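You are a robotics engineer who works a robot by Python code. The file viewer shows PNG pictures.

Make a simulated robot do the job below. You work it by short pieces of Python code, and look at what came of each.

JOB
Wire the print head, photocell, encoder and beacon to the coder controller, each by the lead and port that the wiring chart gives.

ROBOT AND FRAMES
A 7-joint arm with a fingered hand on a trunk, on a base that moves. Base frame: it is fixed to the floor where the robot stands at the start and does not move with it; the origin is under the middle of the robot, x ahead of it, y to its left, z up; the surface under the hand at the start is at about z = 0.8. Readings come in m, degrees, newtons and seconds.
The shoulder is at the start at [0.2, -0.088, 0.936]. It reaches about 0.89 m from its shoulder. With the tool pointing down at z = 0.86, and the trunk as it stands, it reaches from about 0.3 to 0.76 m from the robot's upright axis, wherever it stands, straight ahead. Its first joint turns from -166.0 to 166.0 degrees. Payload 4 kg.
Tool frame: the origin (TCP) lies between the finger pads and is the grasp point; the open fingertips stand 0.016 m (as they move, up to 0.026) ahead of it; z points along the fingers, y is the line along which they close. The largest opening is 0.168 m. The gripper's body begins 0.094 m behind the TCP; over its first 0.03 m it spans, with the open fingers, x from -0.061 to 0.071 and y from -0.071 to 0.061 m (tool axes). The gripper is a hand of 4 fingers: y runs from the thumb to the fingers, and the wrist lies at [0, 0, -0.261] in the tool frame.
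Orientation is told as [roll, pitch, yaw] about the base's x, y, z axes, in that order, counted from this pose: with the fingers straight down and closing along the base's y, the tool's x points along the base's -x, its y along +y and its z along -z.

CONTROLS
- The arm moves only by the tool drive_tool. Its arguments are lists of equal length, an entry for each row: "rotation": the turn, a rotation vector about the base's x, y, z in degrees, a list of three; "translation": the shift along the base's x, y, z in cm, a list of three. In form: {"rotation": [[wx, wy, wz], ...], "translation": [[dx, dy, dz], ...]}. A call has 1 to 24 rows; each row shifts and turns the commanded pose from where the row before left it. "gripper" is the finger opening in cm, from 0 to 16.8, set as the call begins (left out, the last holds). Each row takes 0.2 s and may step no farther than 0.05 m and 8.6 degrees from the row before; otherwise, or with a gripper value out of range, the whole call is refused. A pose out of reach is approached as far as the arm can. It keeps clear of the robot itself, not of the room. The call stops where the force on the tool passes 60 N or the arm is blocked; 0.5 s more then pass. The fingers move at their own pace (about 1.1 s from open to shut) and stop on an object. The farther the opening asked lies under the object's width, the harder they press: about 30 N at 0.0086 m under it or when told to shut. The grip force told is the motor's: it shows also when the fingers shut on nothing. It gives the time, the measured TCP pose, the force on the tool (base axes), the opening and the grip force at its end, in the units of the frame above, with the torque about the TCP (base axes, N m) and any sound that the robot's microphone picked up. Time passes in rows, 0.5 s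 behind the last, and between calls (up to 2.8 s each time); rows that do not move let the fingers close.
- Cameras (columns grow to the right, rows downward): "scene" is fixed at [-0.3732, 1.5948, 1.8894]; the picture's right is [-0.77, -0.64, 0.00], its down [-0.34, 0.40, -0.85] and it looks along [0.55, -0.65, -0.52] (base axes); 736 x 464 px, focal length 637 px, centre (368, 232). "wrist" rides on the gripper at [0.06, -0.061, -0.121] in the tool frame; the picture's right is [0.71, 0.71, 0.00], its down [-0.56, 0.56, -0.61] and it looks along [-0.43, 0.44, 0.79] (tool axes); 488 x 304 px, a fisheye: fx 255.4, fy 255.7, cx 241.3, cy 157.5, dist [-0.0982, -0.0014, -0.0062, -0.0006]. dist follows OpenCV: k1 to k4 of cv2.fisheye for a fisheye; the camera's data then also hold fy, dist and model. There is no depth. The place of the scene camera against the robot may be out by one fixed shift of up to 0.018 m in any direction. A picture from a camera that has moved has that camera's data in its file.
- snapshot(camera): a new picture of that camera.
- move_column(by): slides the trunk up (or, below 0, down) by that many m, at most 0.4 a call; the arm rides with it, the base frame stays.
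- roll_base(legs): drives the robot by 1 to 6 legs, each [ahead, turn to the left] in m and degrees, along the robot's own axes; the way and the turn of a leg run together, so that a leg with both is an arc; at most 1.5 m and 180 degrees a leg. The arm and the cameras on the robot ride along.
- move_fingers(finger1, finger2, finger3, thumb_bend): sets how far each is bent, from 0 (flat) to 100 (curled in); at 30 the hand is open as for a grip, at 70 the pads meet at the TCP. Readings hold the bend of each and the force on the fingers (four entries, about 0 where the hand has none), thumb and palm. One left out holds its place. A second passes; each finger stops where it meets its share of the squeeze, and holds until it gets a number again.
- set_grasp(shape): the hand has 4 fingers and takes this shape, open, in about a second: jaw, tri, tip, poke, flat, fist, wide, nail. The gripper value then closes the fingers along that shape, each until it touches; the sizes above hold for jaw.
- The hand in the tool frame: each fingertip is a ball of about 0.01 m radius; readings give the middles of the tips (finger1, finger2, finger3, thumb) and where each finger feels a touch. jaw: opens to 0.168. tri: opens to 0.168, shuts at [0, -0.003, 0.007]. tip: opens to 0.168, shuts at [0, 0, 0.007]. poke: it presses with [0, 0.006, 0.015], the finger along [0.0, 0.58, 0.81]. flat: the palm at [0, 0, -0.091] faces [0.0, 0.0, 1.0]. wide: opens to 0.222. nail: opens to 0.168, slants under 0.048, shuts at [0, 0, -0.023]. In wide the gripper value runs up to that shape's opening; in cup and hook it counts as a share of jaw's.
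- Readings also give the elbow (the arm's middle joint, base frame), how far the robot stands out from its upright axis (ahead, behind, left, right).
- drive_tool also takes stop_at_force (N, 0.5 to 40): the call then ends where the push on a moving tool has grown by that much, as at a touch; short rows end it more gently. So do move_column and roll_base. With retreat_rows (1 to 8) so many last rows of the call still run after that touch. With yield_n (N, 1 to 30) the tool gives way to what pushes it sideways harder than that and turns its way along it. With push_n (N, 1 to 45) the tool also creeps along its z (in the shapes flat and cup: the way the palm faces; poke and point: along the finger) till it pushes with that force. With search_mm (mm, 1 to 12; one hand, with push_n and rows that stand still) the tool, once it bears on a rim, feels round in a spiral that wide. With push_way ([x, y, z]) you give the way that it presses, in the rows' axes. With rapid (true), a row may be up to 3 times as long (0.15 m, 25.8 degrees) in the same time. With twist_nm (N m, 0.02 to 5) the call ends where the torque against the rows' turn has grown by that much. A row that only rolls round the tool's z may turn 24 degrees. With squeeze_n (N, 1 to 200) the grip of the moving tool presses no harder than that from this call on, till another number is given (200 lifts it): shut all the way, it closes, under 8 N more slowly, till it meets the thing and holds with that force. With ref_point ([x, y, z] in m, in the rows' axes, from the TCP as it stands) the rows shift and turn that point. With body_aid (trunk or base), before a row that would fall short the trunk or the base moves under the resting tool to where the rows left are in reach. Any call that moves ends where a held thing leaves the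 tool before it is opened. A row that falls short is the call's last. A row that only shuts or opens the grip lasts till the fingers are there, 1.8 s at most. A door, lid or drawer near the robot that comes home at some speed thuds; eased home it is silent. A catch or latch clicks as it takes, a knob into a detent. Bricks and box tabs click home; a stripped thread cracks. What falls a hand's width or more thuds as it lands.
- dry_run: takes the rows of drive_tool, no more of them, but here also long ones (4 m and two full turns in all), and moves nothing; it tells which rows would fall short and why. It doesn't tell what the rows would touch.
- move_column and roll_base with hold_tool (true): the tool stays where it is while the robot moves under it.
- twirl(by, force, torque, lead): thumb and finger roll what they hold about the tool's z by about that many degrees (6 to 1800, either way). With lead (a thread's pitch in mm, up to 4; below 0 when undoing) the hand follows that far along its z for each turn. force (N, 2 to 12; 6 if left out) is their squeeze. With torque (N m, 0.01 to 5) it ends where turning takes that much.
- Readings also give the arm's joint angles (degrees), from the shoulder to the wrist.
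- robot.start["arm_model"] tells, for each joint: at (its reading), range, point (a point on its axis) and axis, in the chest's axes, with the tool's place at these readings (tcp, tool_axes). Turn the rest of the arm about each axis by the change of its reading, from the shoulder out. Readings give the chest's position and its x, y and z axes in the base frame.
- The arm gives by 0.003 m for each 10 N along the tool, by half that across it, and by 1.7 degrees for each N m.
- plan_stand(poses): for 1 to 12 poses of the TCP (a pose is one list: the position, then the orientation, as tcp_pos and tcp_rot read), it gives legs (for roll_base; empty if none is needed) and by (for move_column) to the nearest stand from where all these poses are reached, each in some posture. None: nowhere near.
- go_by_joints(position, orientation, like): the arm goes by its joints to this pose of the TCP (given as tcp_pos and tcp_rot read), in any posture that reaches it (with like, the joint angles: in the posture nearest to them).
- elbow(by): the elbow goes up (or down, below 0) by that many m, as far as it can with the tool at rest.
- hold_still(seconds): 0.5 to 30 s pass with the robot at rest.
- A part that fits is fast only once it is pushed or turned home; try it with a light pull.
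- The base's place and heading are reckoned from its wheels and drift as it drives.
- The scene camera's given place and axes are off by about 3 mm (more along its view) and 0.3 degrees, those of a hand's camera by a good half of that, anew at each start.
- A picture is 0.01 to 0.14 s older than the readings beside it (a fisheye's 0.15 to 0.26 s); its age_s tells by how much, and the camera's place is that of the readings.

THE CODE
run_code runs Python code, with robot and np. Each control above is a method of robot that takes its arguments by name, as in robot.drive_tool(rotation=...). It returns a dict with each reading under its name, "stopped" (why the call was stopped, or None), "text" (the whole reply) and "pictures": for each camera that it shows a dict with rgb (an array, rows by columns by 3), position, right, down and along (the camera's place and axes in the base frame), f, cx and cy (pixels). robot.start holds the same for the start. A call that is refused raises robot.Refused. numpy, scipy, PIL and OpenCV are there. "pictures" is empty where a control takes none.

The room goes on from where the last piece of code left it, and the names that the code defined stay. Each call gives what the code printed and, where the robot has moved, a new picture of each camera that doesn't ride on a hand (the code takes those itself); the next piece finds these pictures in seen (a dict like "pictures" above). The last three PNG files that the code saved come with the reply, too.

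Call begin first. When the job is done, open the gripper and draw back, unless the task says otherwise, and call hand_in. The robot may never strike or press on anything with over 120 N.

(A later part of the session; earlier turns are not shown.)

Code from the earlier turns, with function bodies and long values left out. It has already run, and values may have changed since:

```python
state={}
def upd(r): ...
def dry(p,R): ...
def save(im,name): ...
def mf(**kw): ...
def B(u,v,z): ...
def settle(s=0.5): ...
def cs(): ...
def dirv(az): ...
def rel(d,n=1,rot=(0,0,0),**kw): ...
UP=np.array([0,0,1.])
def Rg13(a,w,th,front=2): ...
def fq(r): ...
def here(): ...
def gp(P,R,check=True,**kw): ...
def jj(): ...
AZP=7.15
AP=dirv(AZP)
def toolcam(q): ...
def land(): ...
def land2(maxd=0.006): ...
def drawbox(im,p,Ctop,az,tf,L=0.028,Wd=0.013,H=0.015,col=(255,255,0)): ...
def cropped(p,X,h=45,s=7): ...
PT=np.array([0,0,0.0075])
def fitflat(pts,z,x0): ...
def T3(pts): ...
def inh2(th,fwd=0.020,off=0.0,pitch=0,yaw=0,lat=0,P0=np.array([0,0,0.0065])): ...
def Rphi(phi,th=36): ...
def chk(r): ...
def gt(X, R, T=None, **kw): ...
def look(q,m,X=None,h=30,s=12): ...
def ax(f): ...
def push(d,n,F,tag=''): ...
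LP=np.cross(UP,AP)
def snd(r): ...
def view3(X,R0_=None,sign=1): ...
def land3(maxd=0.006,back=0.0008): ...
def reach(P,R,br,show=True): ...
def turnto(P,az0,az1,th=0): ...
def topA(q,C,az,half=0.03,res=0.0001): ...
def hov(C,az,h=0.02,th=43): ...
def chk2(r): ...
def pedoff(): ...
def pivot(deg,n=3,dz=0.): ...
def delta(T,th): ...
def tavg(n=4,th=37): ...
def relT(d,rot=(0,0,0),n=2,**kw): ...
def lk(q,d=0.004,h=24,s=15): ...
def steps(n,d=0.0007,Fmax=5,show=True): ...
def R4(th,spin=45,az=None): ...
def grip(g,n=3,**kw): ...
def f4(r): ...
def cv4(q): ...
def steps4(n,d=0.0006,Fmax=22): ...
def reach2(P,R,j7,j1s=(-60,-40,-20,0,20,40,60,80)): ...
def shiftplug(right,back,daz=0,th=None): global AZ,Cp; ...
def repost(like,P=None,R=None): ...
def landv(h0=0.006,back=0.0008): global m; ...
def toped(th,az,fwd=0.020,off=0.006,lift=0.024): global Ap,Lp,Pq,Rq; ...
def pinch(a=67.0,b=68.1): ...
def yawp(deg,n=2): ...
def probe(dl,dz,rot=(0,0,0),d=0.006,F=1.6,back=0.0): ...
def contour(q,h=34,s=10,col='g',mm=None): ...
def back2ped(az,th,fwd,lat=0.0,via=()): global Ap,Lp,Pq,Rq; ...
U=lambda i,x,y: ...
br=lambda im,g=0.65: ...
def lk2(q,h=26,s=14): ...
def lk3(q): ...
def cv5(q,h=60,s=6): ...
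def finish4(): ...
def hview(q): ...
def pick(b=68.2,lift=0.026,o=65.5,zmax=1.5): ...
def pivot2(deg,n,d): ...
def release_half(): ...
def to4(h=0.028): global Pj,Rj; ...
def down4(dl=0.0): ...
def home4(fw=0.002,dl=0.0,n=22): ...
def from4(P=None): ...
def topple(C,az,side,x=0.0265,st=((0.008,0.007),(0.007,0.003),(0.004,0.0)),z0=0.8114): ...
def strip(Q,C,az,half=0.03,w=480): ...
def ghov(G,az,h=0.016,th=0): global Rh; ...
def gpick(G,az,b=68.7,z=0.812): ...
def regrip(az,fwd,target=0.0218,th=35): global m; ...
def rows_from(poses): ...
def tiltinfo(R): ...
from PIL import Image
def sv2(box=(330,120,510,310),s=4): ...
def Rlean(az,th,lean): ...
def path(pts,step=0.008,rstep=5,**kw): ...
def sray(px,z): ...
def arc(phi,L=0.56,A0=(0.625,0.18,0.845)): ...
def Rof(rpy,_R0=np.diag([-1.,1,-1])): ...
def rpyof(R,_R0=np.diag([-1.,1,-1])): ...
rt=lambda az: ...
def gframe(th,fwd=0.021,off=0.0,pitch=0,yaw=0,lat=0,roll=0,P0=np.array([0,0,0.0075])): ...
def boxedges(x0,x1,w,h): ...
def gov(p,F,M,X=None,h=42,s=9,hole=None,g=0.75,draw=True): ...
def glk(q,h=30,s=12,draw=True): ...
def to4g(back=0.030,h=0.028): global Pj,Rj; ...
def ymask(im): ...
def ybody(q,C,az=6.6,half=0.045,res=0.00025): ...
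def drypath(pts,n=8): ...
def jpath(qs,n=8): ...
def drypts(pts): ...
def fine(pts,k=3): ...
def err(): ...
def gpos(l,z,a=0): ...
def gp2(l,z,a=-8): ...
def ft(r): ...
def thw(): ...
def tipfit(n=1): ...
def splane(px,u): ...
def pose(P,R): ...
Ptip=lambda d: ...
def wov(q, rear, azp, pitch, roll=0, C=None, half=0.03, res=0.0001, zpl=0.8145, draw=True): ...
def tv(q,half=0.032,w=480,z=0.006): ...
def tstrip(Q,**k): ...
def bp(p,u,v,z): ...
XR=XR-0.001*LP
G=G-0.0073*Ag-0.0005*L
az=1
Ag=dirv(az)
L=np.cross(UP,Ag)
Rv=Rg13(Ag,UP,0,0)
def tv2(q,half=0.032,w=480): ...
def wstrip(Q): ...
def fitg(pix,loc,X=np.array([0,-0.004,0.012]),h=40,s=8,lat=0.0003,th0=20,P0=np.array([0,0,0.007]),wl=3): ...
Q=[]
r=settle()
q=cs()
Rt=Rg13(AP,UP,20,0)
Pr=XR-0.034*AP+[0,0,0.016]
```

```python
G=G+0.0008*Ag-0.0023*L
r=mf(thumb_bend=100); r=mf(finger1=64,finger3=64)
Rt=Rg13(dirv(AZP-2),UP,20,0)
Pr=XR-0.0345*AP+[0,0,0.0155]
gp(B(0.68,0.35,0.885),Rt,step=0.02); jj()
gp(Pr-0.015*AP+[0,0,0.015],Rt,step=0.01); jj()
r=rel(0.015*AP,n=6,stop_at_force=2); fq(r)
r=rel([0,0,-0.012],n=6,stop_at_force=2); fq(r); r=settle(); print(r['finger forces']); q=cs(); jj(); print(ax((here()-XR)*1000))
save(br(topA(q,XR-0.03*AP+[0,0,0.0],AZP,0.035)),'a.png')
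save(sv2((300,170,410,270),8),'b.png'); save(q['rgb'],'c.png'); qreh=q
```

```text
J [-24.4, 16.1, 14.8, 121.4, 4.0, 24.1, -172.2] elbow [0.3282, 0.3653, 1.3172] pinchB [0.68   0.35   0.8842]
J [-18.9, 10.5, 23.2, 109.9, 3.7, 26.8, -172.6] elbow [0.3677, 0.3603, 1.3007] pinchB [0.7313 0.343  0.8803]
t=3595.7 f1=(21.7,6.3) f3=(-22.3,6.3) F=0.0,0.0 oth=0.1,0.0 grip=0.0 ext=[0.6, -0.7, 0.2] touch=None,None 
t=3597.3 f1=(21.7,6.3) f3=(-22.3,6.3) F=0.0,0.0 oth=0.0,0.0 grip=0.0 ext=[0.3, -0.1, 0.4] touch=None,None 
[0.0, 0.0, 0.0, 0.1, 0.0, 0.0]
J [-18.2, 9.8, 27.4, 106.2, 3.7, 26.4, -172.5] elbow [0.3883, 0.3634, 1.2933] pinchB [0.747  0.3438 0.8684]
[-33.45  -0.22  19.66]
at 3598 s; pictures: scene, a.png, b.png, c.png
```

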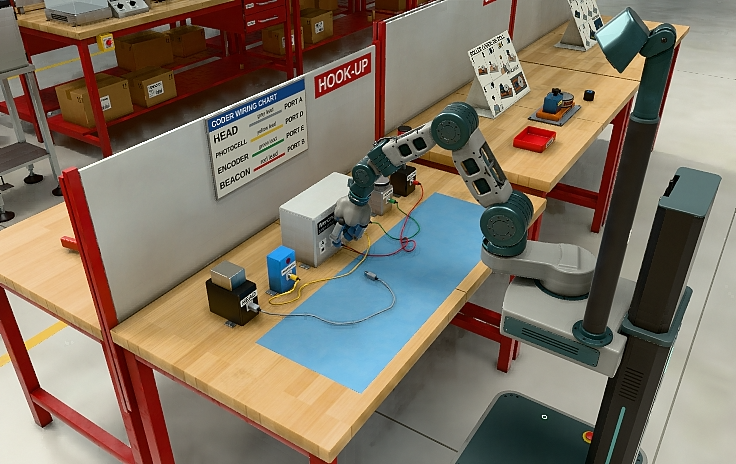

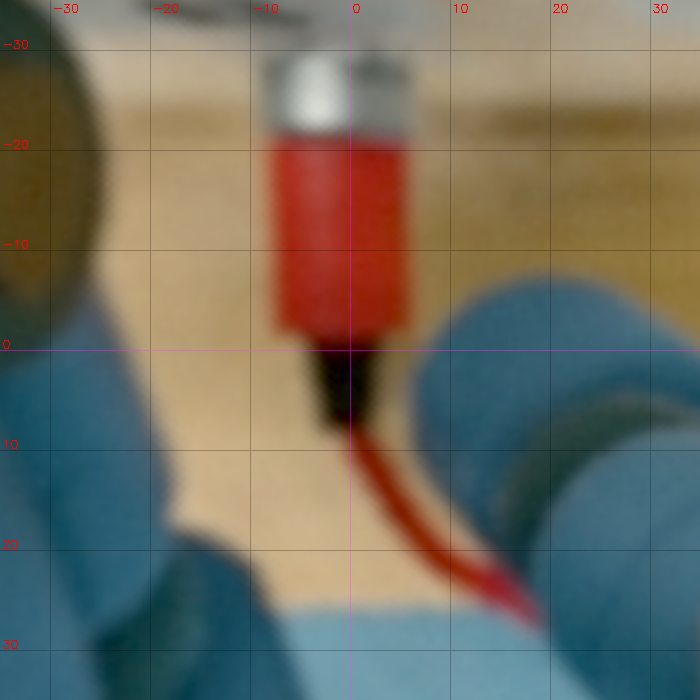

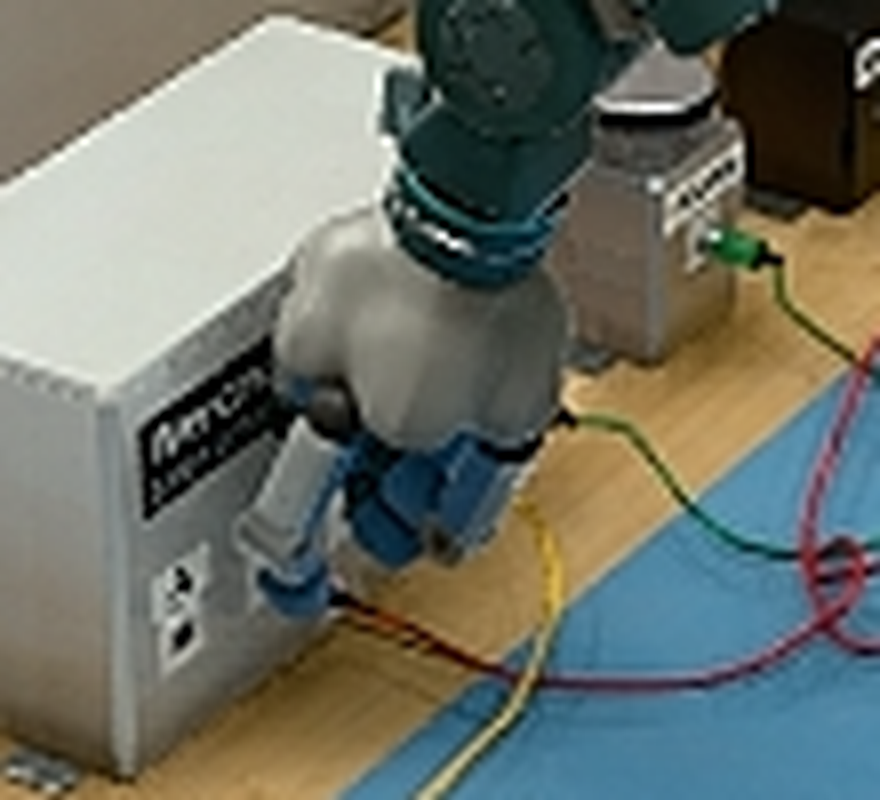

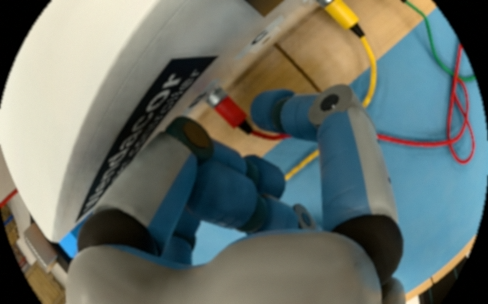

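```python
XR=XR+0.0006*LP
r=rel([0,0,0.015],n=2); gp(B(0.66,0.37,0.92),Rt,step=0.02); jj()
r0=state['r']
r=upd(robot.go_by_joints(position=r0['tcp_pos'],orientation=r0['tcp_rot'],like=[-3,-18,8,127,8,28,-160])); jj(); print(r['stopped'], r['shape'], r['bend'])
gp(B(0.63,0.39,0.87),Rv,step=0.02); r=mf(finger1=53,finger3=53); r=mf(thumb_bend=74); r=mf(thumb_bend=83); r=settle(); ft(r)
gp(gp2(12,0.842,a=0),Rv,step=0.008); settle(); q=cs(); jj()
save(br(topA(q,gp2(0,0.8165,a=0),az,0.035)),'c.png')
```

```text
J [-22.9, 9.1, 6.9, 124.0, 5.9, 29.7, -168.1] elbow [0.294, 0.3583, 1.3318] pinchB [0.6587 0.3713 0.9188]
J [-6.2, -17.4, 7.3, 123.3, 9.7, 30.9, -160.8] elbow [0.3086, 0.3245, 1.3318] pinchB [0.6597 0.3714 0.9199]
None fingers [64.0, 100.0, 64.0, 99.0]
t 3606.1 F [0.0, 0.1, 0.1, 0.0, 0.0, 0.1] ext [-0.01, -0.23, -0.28] pos [10.1  7.9] 0.8676 tips [[45.0, 0.3, 7.6], [-45.5, 0.4, 6.6], [0.2, 6.7, -5.7]] touch [None, None, None, None] 
J [-7.1, -13.7, 24.9, 112.3, -0.2, 42.8, -153.1] elbow [0.3751, 0.357, 1.296] pinchB [0.6185 0.3945 0.8427]
at 3608 s; pictures: scene, c.png
```

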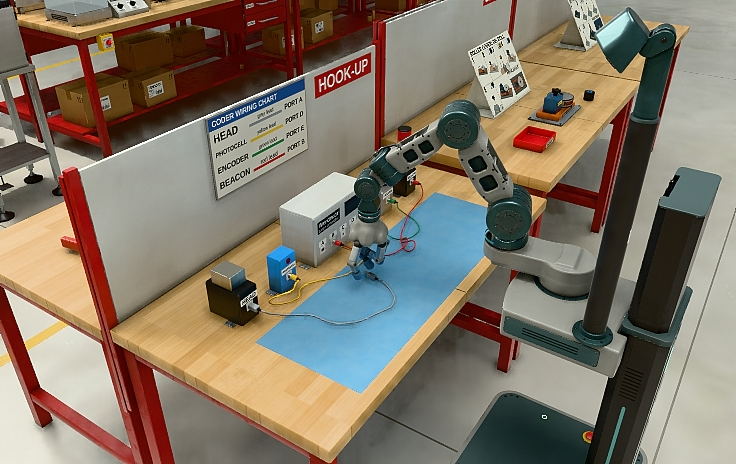

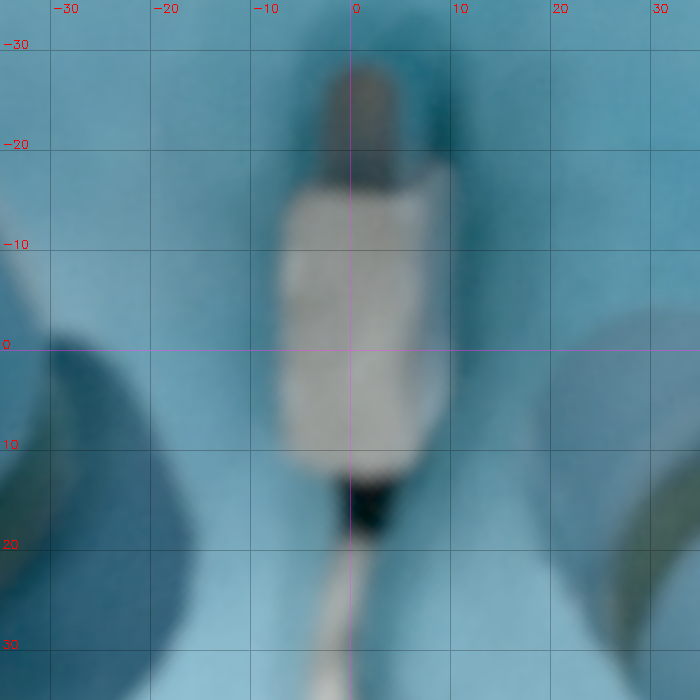

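```python
G=G+0.0008*Ag; a0=2.0
gp(gp2(-22,0.836,a=a0),Rv,step=0.01)
gp(gp2(-22,0.8133,a=a0),Rv,step=0.004); r=settle(); ft(r); Q=[]
for l in (-6,4,11,14.5):
    gp(gp2(l,0.8133,a=a0),Rv,step=0.002); r=settle(); ft(r)
Q.append(cs())
r=mf(finger1=65.5,finger3=65.5); r=settle(); ft(r); Q.append(cs())
for i in range(8):
    r=rel([0,0,-0.0005],n=1); r=settle(); ft(r)
    ff=r['finger forces']
    if ff[0]>0.3 or ff[2]>0.3 or ff[4]>1.5: break
Q.append(cs()); tstrip(Q)
```

```text
t 3611.1 F [0.0, 0.1, 0.1, 0.0, 0.0, 0.0] ext [0.02, 0.19, -0.33] pos [  3.5 -22.9] 0.8131 tips [[45.0, 0.3, 7.6], [-45.5, 0.4, 6.6], [-0.9, 6.9, -5.7]] touch [None, None, None, None] 
t 3613.9 F [0.0, 0.0, 0.0, 0.0, 0.1, 0.0] ext [-0.12, 0.0, -0.07] pos [ 1.4 -3.9] 0.8128 tips [[45.0, 0.3, 7.6], [-45.5, 0.4, 6.6], [-1.2, 7.9, -6.3]] touch [None, None, None, None] 
t 3615.5 F [0.0, 0.0, 0.0, 0.1, 0.1, 0.0] ext [-0.05, -0.13, -0.1] pos [3. 4.] 0.8131 tips [[45.0, 0.3, 7.6], [-45.5, 0.4, 6.6], [-1.2, 7.9, -6.3]] touch [None, None, None, None] 
t 3617.2 F [0.0, 0.0, 0.0, 0.1, 0.1, 0.0] ext [0.37, -0.03, 0.02] pos [ 1.5 10.7] 0.8146 tips [[45.0, 0.3, 7.6], [-45.5, 0.4, 6.6], [-1.2, 7.9, -6.3]] touch [None, None, None, None] 
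t 3618.6 F [0.0, 0.0, 0.0, 0.1, 0.0, 0.1] ext [0.38, 0.11, -0.19] pos [ 2.5 14.5] 0.8127 tips [[45.0, 0.3, 7.6], [-45.5, 0.4, 6.6], [-1.2, 7.9, -6.3]] touch [None, None, None, None] 
t 3620.3 F [0.0, 0.0, 0.1, 0.0, 0.1, 0.0] ext [-0.21, -0.24, -0.38] pos [ 2.5 14.5] 0.8127 tips [[20.1, -0.1, 6.8], [-20.2, 0.0, 7.8], [-1.2, 7.9, -6.3]] touch [None, None, None, None] 
t 3621.1 F [0.0, 0.0, 0.0, 0.0, 0.1, 0.0] ext [0.38, -0.23, 0.18] pos [ 2.5 14.5] 0.8127 tips [[20.1, -0.1, 6.8], [-20.2, 0.0, 7.8], [-1.2, 7.9, -6.3]] touch [None, None, None, None] 
t 3622.3 F [0.0, 0.0, 0.0, 0.0, 0.3, 0.0] ext [-0.06, -0.04, 0.22] pos [ 1.9 14.8] 0.8116 tips [[20.1, -0.1, 6.8], [-20.2, 0.0, 7.8], [0.0, 7.6, -5.8]] touch [None, None, None, [0.0025, 0.0113, 0.0051]] 
t 3623.5 F [0.0, 0.0, 0.0, 0.0, 0.4, 0.0] ext [-0.01, -0.26, 0.07] pos [ 2.  14.8] 0.8115 tips [[20.1, -0.1, 6.8], [-20.2, 0.0, 7.8], [0.3, 8.3, -5.7]] touch [None, None, None, [0.0022, 0.0113, 0.0049]] 
t 3624.6 F [0.0, 0.0, 0.0, 0.0, 1.7, 0.1] ext [-0.41, 0.03, 0.76] pos [ 3.2 14.3] 0.8111 tips [[20.1, -0.1, 6.8], [-20.2, 0.0, 7.8], [0.1, 9.1, -6.4]] touch [None, None, None, [0.001, 0.0114, 0.0045]]
at 3625 s; pictures: scene, c.png
```

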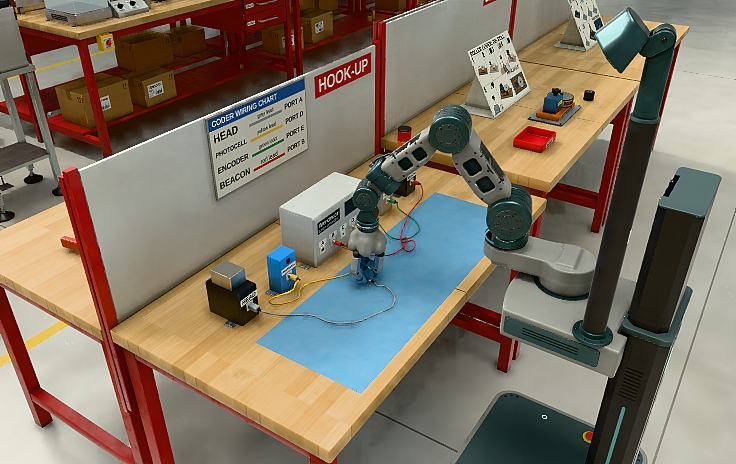

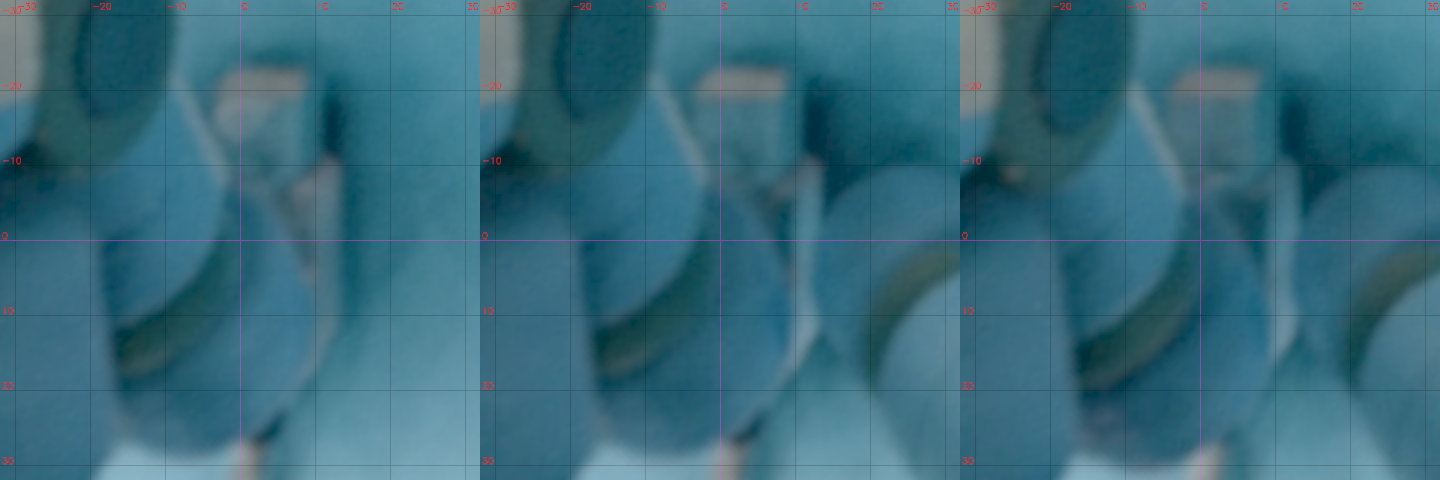

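```python
r=mf(finger1=66.6,finger3=66.6); fq(r); r=settle(); ft(r); Q=[cs()]
r=mf(finger1=67.5,finger3=67.5); fq(r); r=settle(); ft(r); Q.append(cs())
r=rel([0,0,0.0015],n=2); r=settle(); ft(r); Q.append(cs())
r=rel([0,0,0.0015],n=2); r=settle(); ft(r); Q.append(cs()); chk2(r)
r=mf(thumb_bend=100); fq(r); r=settle(1.0); ft(r); Q.append(cs())
tstrip(Q)
F_,M_=gframe(0,0.012,0.004,0,0,0.0003,0,P0=np.array([0,0,0.007]))
save(np.hstack([gov(toolcam(Q[-1]),F_,M_,X=np.array([0,-0.004,0.012]),h=40,s=8,draw=d_) for d_ in (True,False)]),'b.png')
```

```text
t=3626.1 f1=(17.8,6.6) f3=(-18.0,7.4) F=0.0,0.1 oth=0.1,0.3 grip=0.3 ext=[-1.2, -0.4, 0.4] touch=None,None 
t 3626.7 F [0.0, 0.0, 0.1, 0.0, 1.9, 0.0] ext [-0.46, -0.09, 1.28] pos [ 2.4 14.4] 0.8108 tips [[17.8, 0.3, 6.6], [-18.0, -0.2, 7.4], [0.7, 9.4, -6.2]] touch [None, None, None, [0.0006, 0.0118, 0.0051]] 
t=3628.0 f1=(15.5,6.0) f3=(-17.0,6.7) F=2.3,2.0 oth=0.1,0.2 grip=2.0 ext=[0.6, 0.1, 0.9] touch=[0.0097, 0.0002, 0.0089],[-0.0085, 0.0009, 0.007] 
t 3628.5 F [1.8, 0.0, 2.5, 0.0, 1.4, 0.0] ext [0.0, 0.14, 1.27] pos [ 2.4 14.4] 0.8106 tips [[16.8, 0.9, 6.1], [-16.0, 0.0, 6.3], [-0.3, 8.3, -6.0]] touch [[0.0086, -0.0002, 0.0059], None, [-0.0075, -0.0003, 0.0072], [0.0007, 0.0114, 0.0049]] 
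t 3629.8 F [2.6, 0.0, 2.7, 0.0, 0.7, 0.0] ext [-0.32, 0.16, 0.4] pos [ 1.6 13.7] 0.8124 tips [[15.3, 1.0, 7.3], [-17.9, -0.2, 6.9], [-0.3, 8.3, -6.0]] touch [[0.0065, -0.0002, 0.0075], None, [-0.0107, 0.0, 0.0078], [-0.0063, 0.0125, 0.0045]] 
t 3630.8 F [2.7, 0.1, 2.7, 0.1, 0.2, 0.1] ext [-0.13, 0.09, -0.22] pos [ 0.9 13.5] 0.8131 tips [[15.3, 1.0, 7.3], [-17.9, -0.2, 6.9], [-0.3, 8.3, -6.0]] touch [[0.0069, 0.0002, 0.0067], None, [-0.0099, -0.0002, 0.0071], None] 
t=3630.8 f1=(15.3,7.3) f3=(-17.9,6.9) F=2.7,2.7 oth=0.1,0.2 grip=2.1 ext=[-0.7, 0.9, -0.3] touch=[0.0069, 0.0002, 0.0067],[-0.0099, -0.0002, 0.0071] 
t=3632.1 f1=(12.6,7.4) f3=(-22.0,7.4) F=0.9,0.9 oth=0.1,0.1 grip=1.1 ext=[0.0, -0.2, 0.1] touch=[0.0037, -0.0006, 0.007],[-0.0139, 0.0003, 0.0068] 
t 3633.1 F [0.5, 0.0, 0.4, 0.0, 0.0, 0.1] ext [-0.01, -0.29, -0.18] pos [ 0.9 13.5] 0.8131 tips [[18.0, -0.3, 7.7], [-16.5, 0.3, 7.6], [-1.0, 20.9, -21.9]] touch [[0.0086, 0.0004, 0.0066], None, [-0.007, -0.0006, 0.0085], None]
at 3633 s; pictures: scene, c.png, b.png
```

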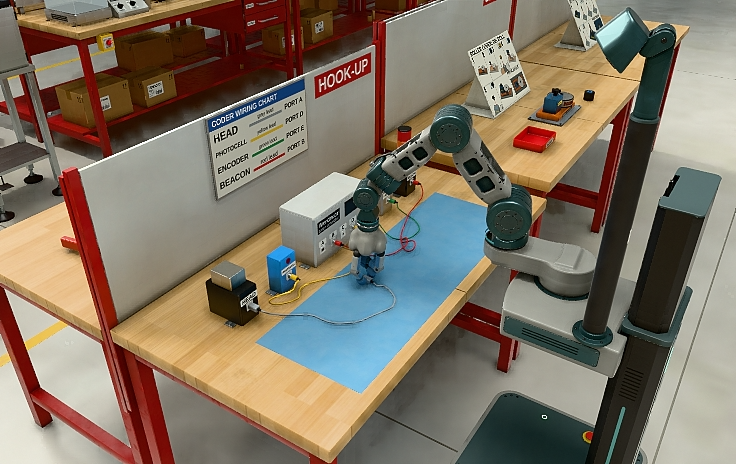

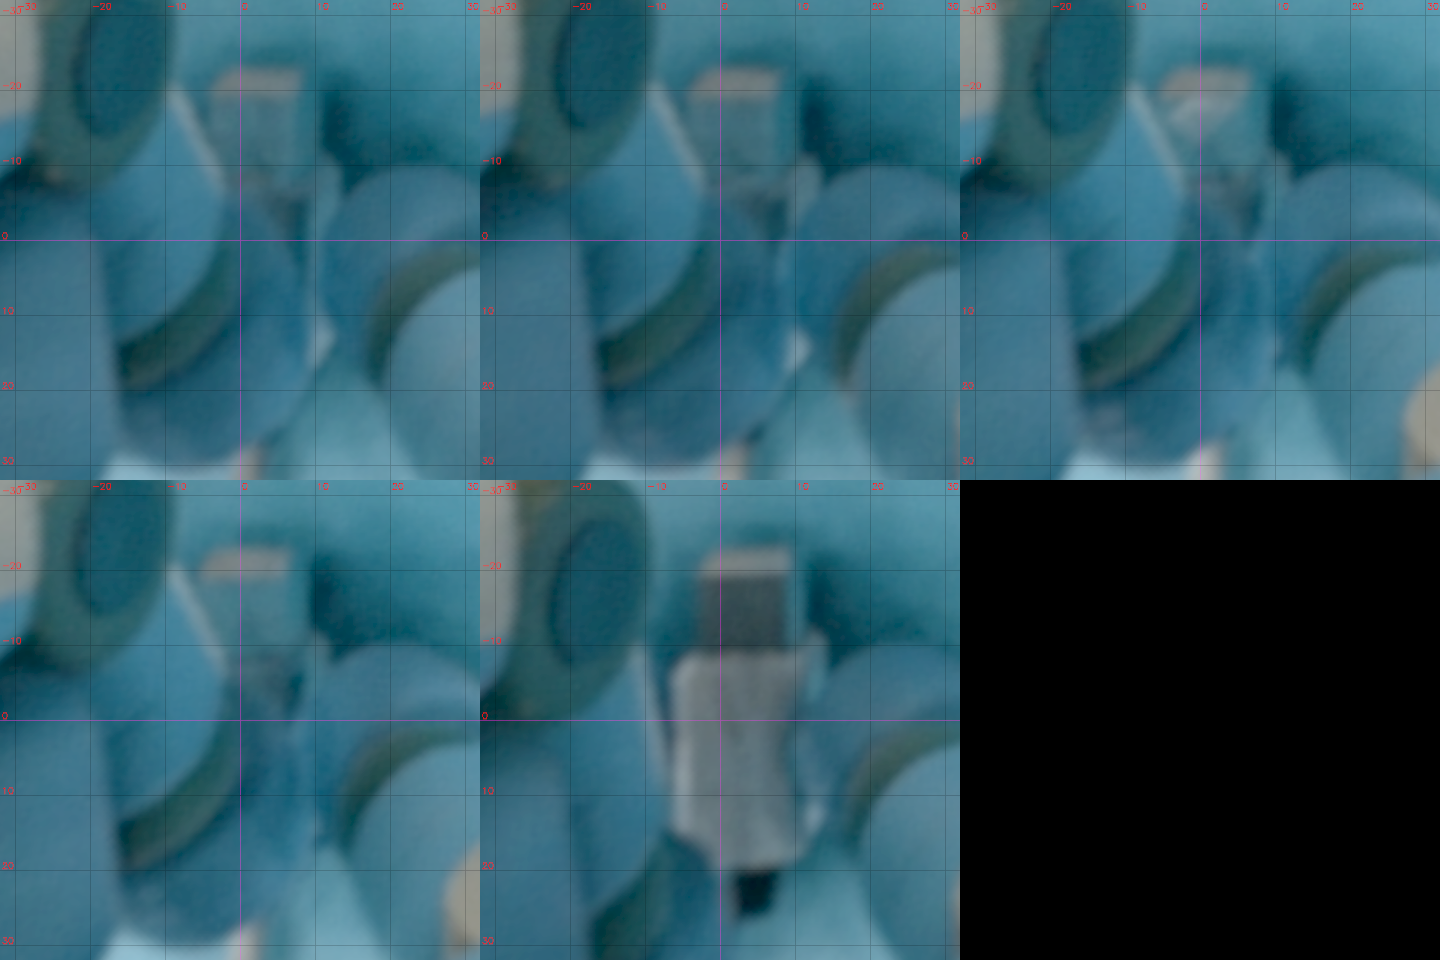

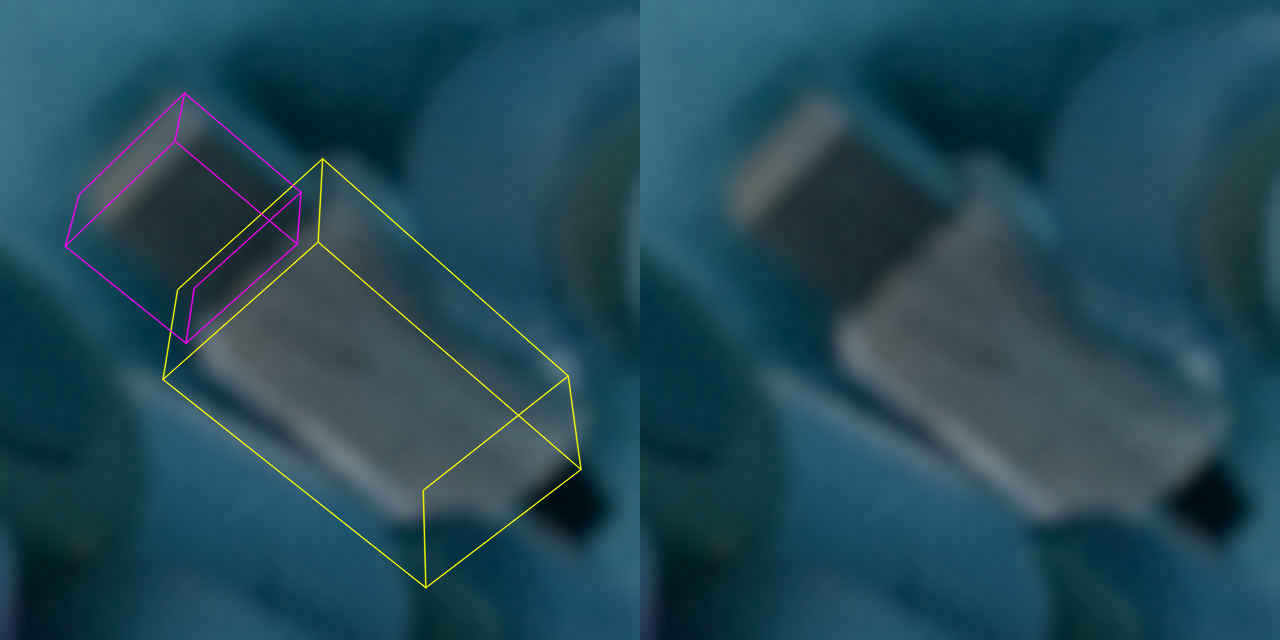

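```python
Q=[cs()]
for i in range(4):
    r=rel([0,0,-0.0006],n=1); r=settle(); ft(r); Q.append(cs())
    t=r['touch']
    if any(x is not None and x[2]>0.0095 for x in t): break
tstrip(Q)
```

```text
t 3634.8 F [1.7, 0.0, 1.5, 0.1, 0.0, 0.0] ext [0.08, -0.4, 0.16] pos [ 0.9 13.5] 0.8131 tips [[12.2, -0.6, 6.3], [-22.6, 0.5, 6.9], [-1.0, 20.9, -21.9]] touch [[0.0036, -0.0014, 0.0055], None, [-0.0124, 0.0001, 0.0068], None] 
t 3636.3 F [0.5, 0.0, 0.5, 0.0, 0.0, 0.0] ext [-0.09, 0.32, -0.18] pos [ 1.3 13.9] 0.8118 tips [[22.9, -0.1, 6.8], [-11.1, 0.2, 6.9], [-1.0, 20.9, -21.9]] touch [[0.0133, 0.0006, 0.0071], None, [-0.0029, 0.0003, 0.0085], None] 
t 3637.0 F [0.5, 0.0, 0.5, 0.0, 0.0, 0.0] ext [-0.02, 0.14, -0.04] pos [ 1.4 14. ] 0.8118 tips [[22.9, -0.1, 6.8], [-11.1, 0.2, 6.9], [-1.0, 20.9, -21.9]] touch [[0.0138, -0.0003, 0.0072], None, [-0.003, -0.0003, 0.0078], None] 
t 3637.9 F [0.5, 0.0, 0.5, 0.0, 0.0, 0.0] ext [0.28, -0.21, 0.29] pos [ 1.1 15. ] 0.8121 tips [[22.9, -0.1, 6.8], [-11.1, 0.2, 6.9], [-1.0, 20.9, -21.9]] touch [[0.014, -0.0007, 0.0068], None, [-0.003, -0.0004, 0.0071], None]
at 3638 s; pictures: scene, c.png
```

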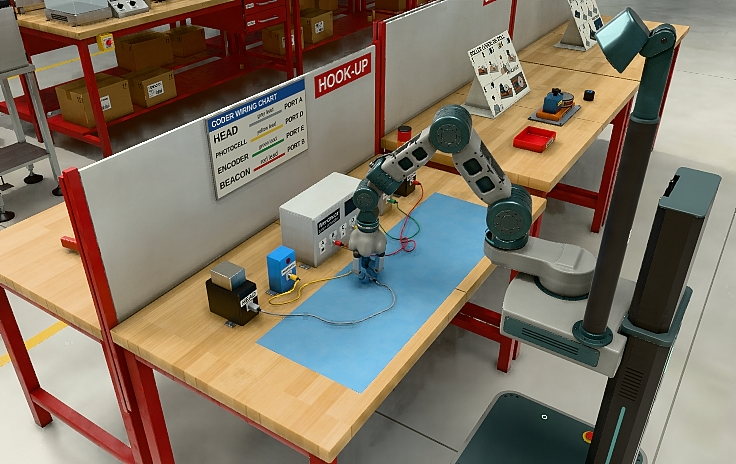

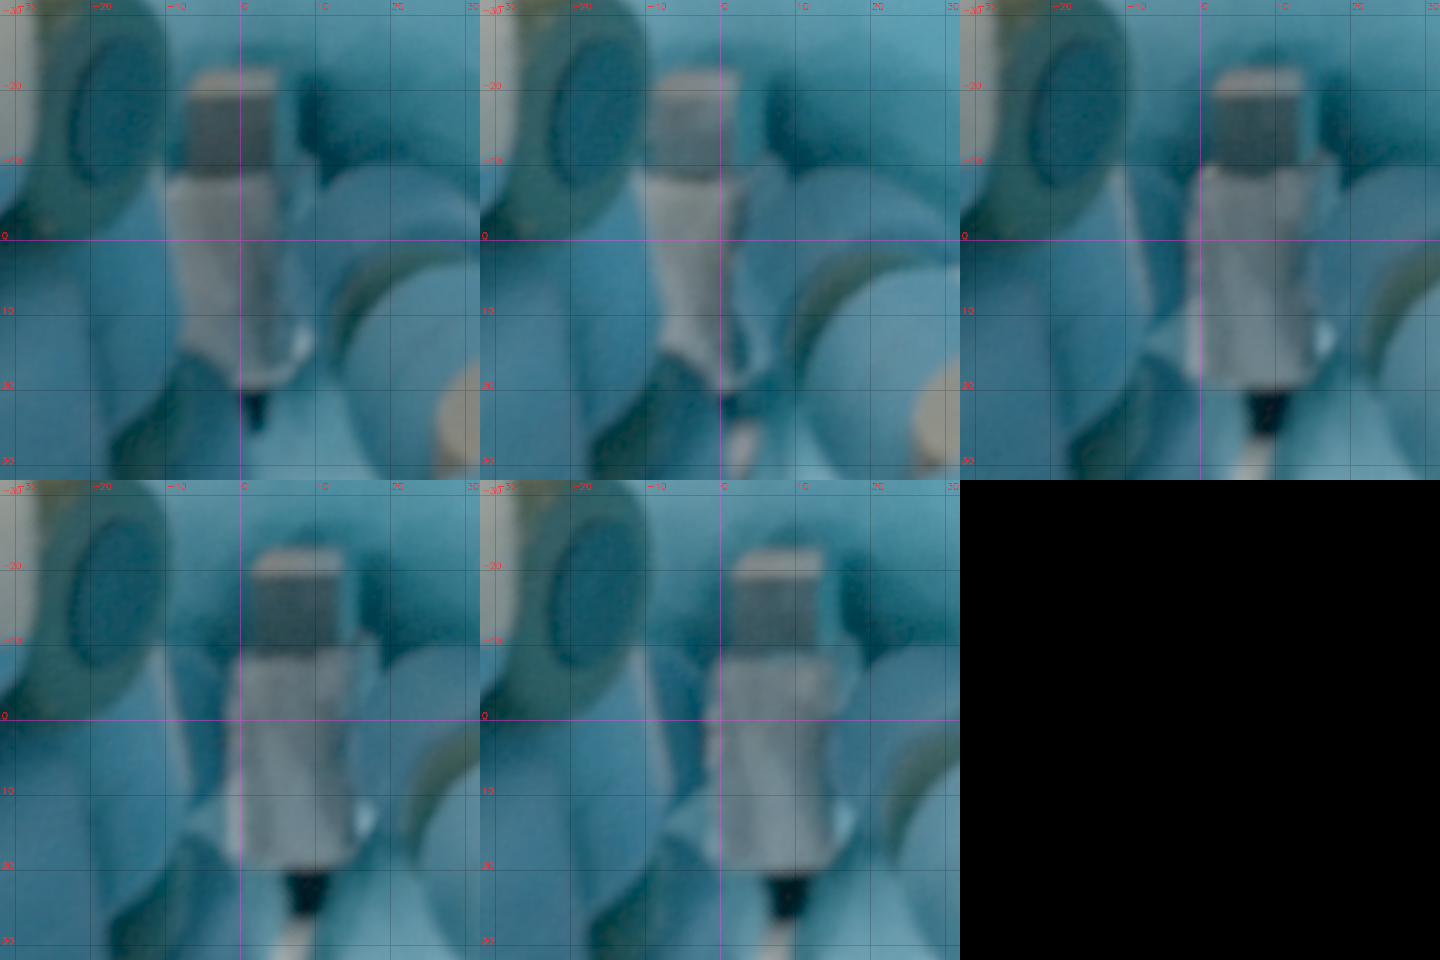

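```python
r=rel([0,0,-0.0006],n=1); r=settle(); ft(r); Q=[cs()]
r=mf(finger1=67.7,finger3=67.7); fq(r)
for i in range(3):
    r=settle(); ft(r); Q.append(cs())
tstrip(Q)
```

```text
t 3638.7 F [0.6, 0.0, 0.5, 0.0, 0.0, 0.1] ext [0.07, -0.08, 0.15] pos [ 1.1 15. ] 0.8121 tips [[22.9, -0.1, 6.8], [-11.1, 0.2, 6.9], [-1.0, 20.9, -21.9]] touch [[0.0139, 0.0001, 0.0069], None, [-0.0032, 0.0005, 0.0069], None] 
t=3640.0 f1=(21.3,8.4) f3=(-13.1,8.7) F=0.9,1.4 oth=0.1,0.0 grip=1.1 ext=[0.3, 0.6, -0.8] touch=[0.0114, 0.0005, 0.008],[-0.0059, -0.0001, 0.0098] 
t 3640.6 F [0.4, 0.0, 0.3, 0.0, 0.0, 0.1] ext [0.09, 0.1, -0.14] pos [ 1.1 15. ] 0.8121 tips [[16.9, 0.1, 7.7], [-19.7, 0.6, 6.5], [-1.0, 20.9, -21.9]] touch [None, None, None, None] 
t 3641.2 F [6.1, 0.0, 5.4, 0.1, 0.0, 0.0] ext [-0.06, 0.35, 3.63] pos [ 2.  15.3] 0.8136 tips [[16.2, -0.1, 9.3], [-16.2, -0.2, 10.4], [-1.0, 20.9, -21.9]] touch [[0.0116, -0.0001, 0.0136], None, [-0.0099, -0.0004, 0.0103], None] 
t 3641.8 F [9.4, 0.0, 5.8, 0.1, 0.0, 0.0] ext [-0.05, 1.24, 5.69] pos [ 2.  15.4] 0.8136 tips [[16.2, -0.1, 9.3], [-15.4, 0.3, 8.6], [-1.0, 20.9, -21.9]] touch [[0.0133, -0.0009, 0.0139], None, [-0.0088, 0.0005, 0.0091], None]
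at 3642 s; pictures: scene, c.png
```

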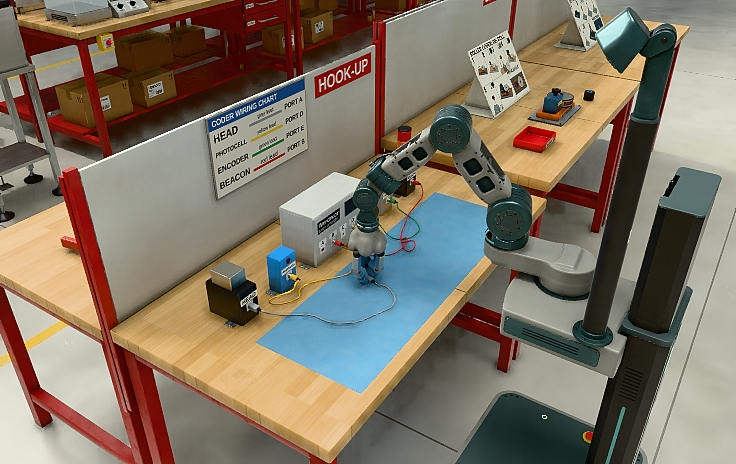

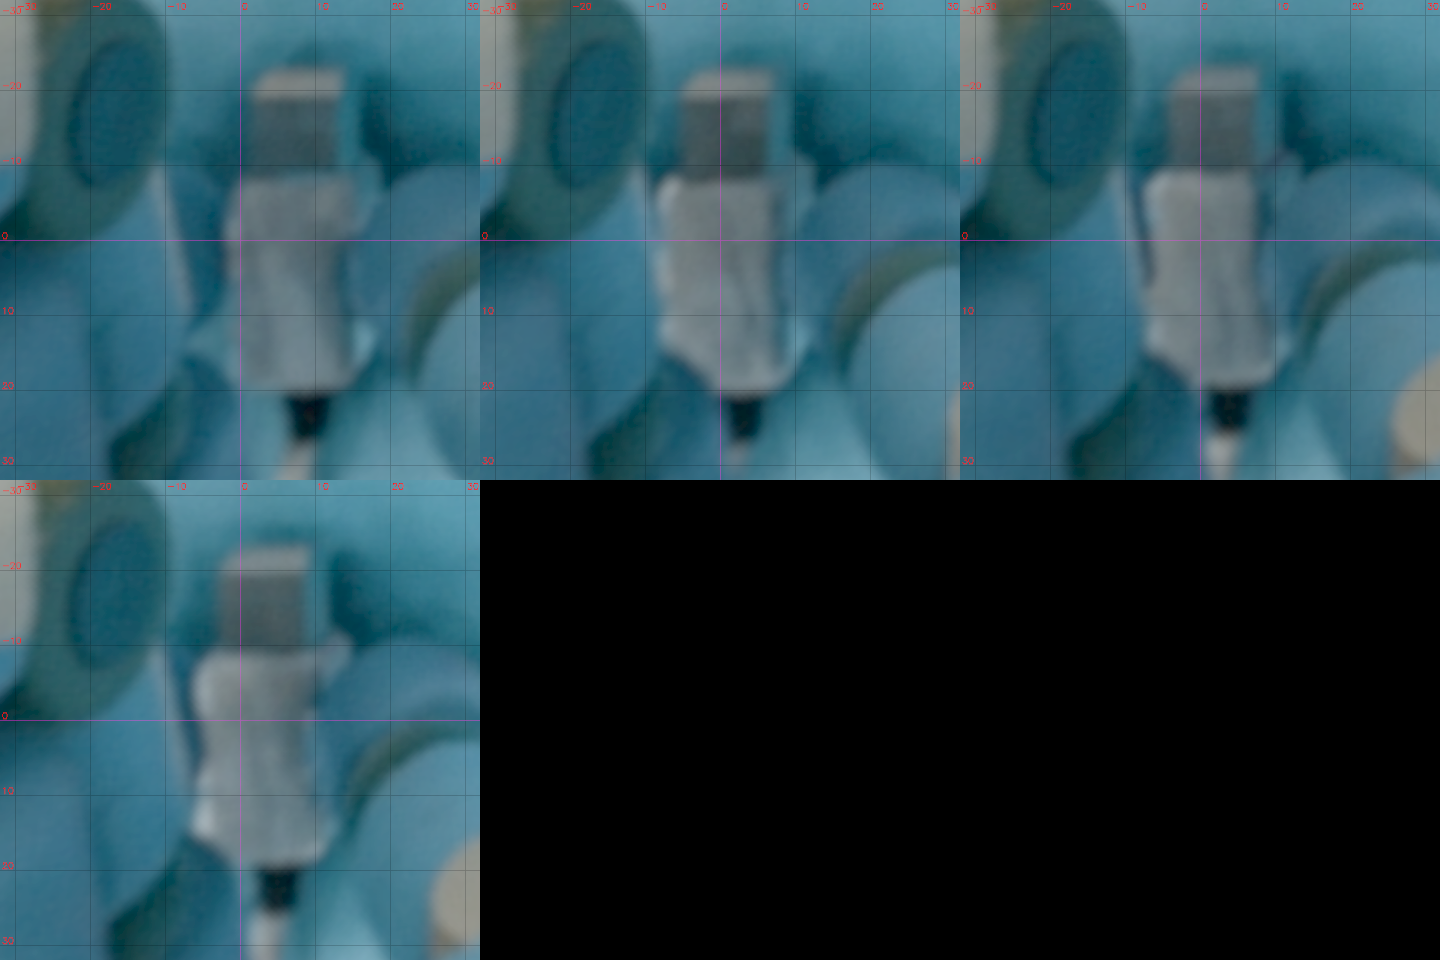

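```python
Q=[]
for i in range(4):
    r=rel([0,0,0.0015],n=2); r=settle(); ft(r); Q.append(cs())
tstrip(Q)
save(np.hstack([gov(toolcam(Q[-1]),F_,M_,X=np.array([0,-0.004,0.012]),h=40,s=8,draw=d_) for d_ in (True,False)]),'b.png')
```

```text
t 3643.2 F [7.6, 0.1, 5.2, 0.0, 0.0, 0.0] ext [0.15, 0.78, 2.76] pos [ 1.  14.3] 0.8139 tips [[17.8, -0.8, 10.0], [-13.2, 0.0, 7.5], [-1.0, 20.9, -21.9]] touch [[0.013, -0.0002, 0.013], None, [-0.0062, 0.0004, 0.0087], None] 
t 3644.6 F [6.2, 0.0, 4.8, 0.0, 0.0, 0.0] ext [-0.31, 0.69, 1.13] pos [ 1.  14.2] 0.8142 tips [[18.0, -0.5, 9.9], [-14.1, -0.1, 8.1], [-1.0, 20.9, -21.9]] touch [[0.0114, -0.0001, 0.0116], None, [-0.0059, 0.0004, 0.0088], None] 
t 3645.8 F [3.7, 0.1, 3.7, 0.0, 0.1, 0.0] ext [0.12, -0.15, -0.34] pos [ 1.4 14.1] 0.8152 tips [[16.7, 0.3, 9.8], [-14.8, 0.5, 6.2], [-1.0, 20.9, -21.9]] touch [[0.0099, 0.0, 0.009], None, [-0.0067, -0.0002, 0.0078], None] 
t 3647.0 F [3.6, 0.1, 3.6, 0.0, 0.0, 0.1] ext [-0.09, -0.62, -0.44] pos [ 1.5 15.1] 0.8165 tips [[16.7, 0.3, 9.8], [-14.8, 0.5, 6.2], [-1.0, 20.9, -21.9]] touch [[0.0106, -0.0002, 0.0084], None, [-0.0066, -0.0004, 0.0086], None]
at 3647 s; pictures: scene, c.png, b.png
```

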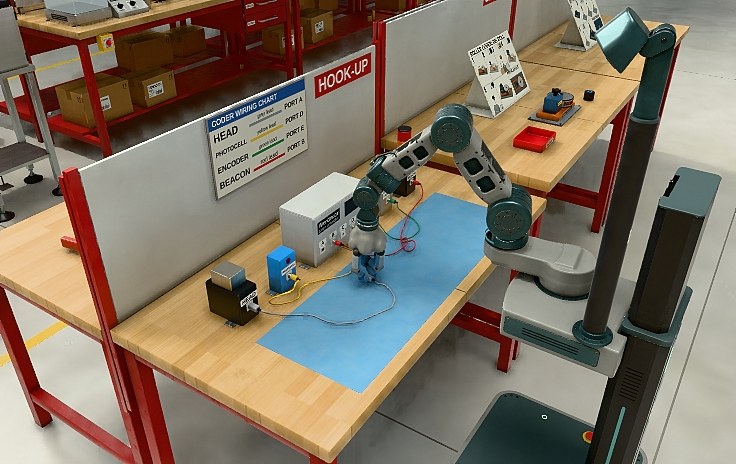

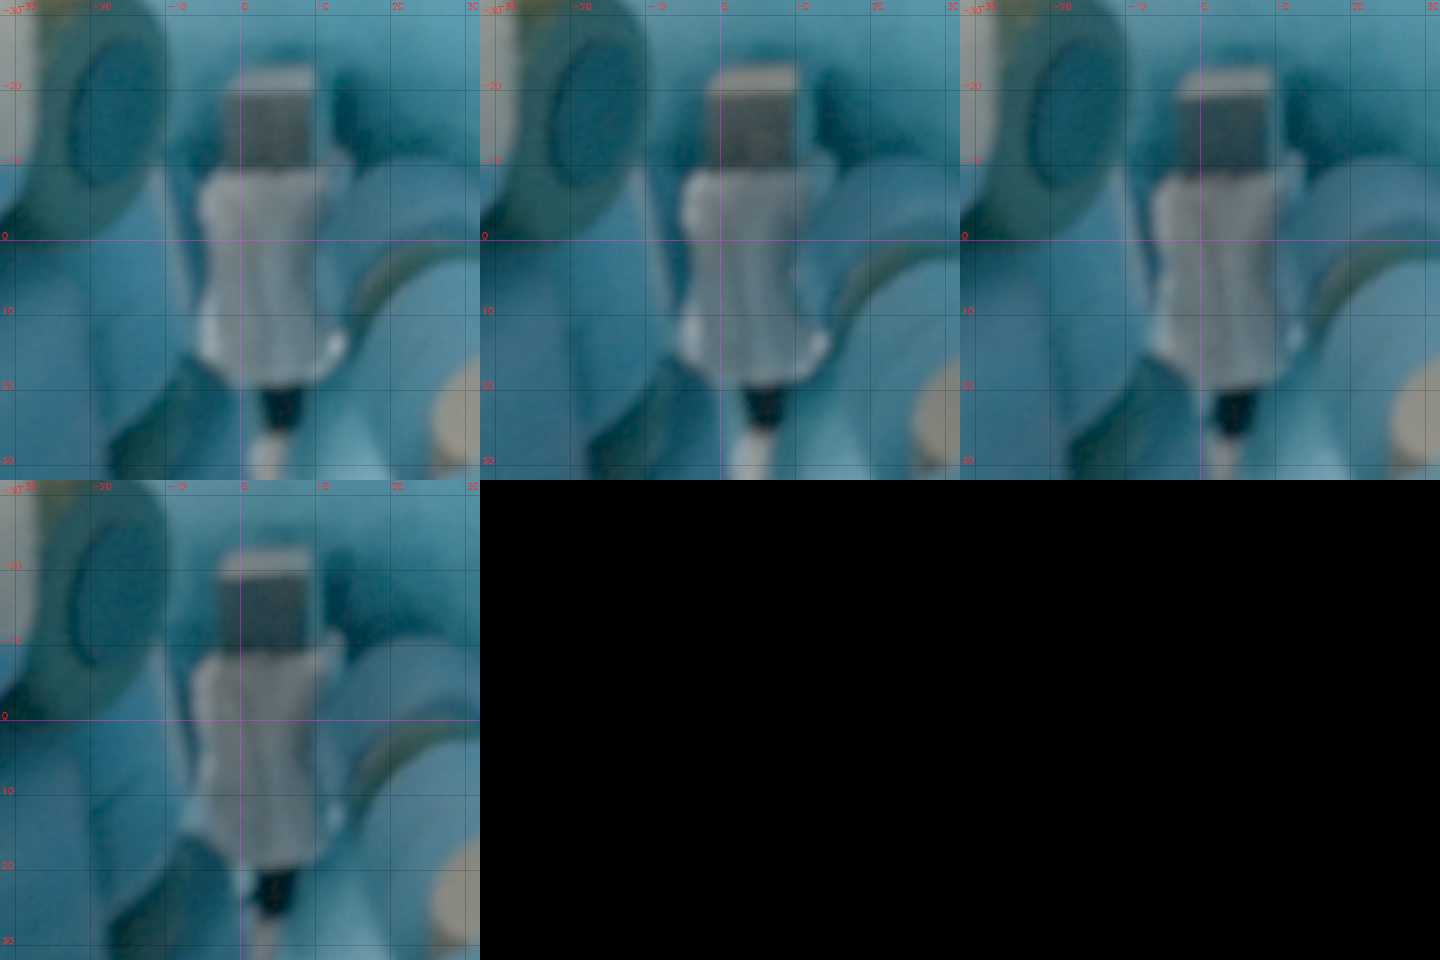

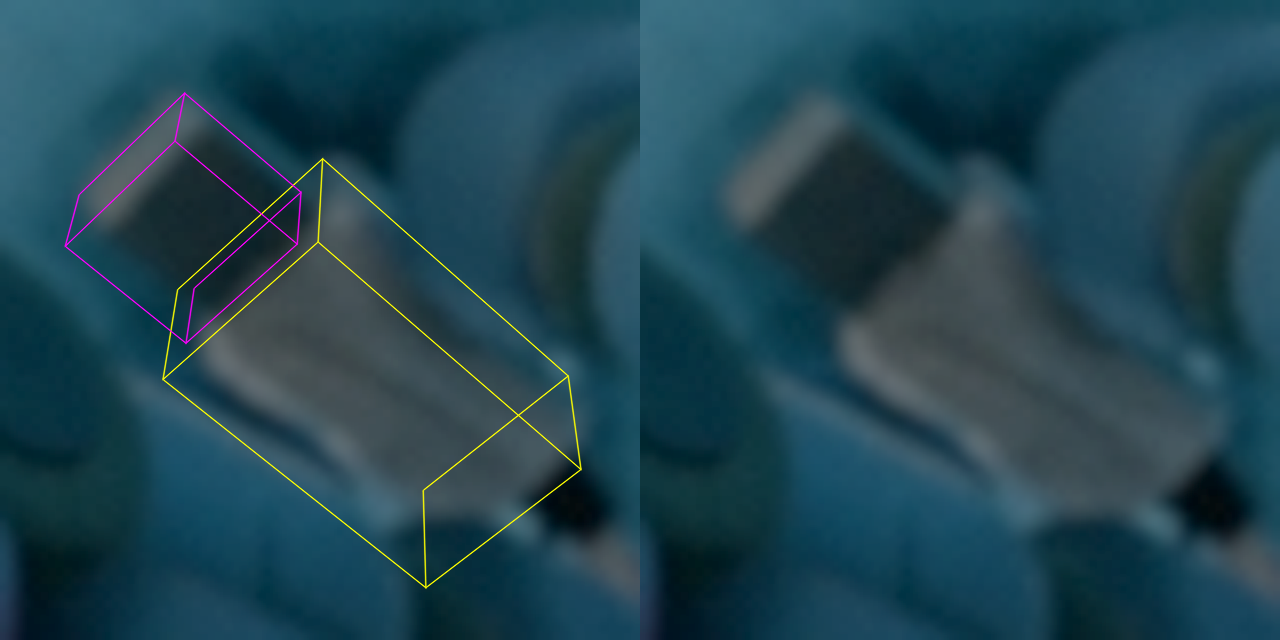

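```python
Q=[]
Rt=Rg13(dirv(AZP-2),UP,20,0)
gp(B(0.632,0.392,0.835),Rg13(dirv(3),UP,14,0),step=0.004,rstep=3); r=settle(); chk2(r); Q.append(cs())
gp(B(0.68,0.37,0.86),Rt,step=0.006,rstep=3); r=settle(); chk2(r); Q.append(cs())
gp(XR-0.05*AP+[0,0,0.032],Rt,step=0.006,rstep=3); r=settle(); chk2(r); Q.append(cs()); jj()
tstrip(Q); save(sv2((300,190,420,310),8),'b.png')
```

```text
t=3649.1 f1=(16.7,9.8) f3=(-14.8,6.2) F=3.6,3.6 oth=0.0,0.0 grip=3.8 ext=[0.0, -0.3, 0.1] touch=[0.0102, 0.0005, 0.0087],[-0.0072, -0.0005, 0.0082] 
t=3652.0 f1=(16.7,9.8) f3=(-14.8,6.2) F=3.6,3.6 oth=0.0,0.1 grip=3.3 ext=[0.0, -0.5, -0.5] touch=[0.0093, -0.0004, 0.0091],[-0.0066, 0.0005, 0.0078] 
t=3654.9 f1=(16.7,9.8) f3=(-14.8,6.2) F=3.6,3.7 oth=0.1,0.0 grip=3.5 ext=[-1.0, -0.4, -0.1] touch=[0.0103, -0.0001, 0.0079],[-0.0075, -0.0004, 0.0083] 
J [-0.9, -16.3, 23.5, 109.6, 6.9, 27.6, -165.7] elbow [0.3759, 0.3292, 1.302] pinchB [0.7292 0.3432 0.8812]
at 3655 s; pictures: scene, c.png, b.png
```

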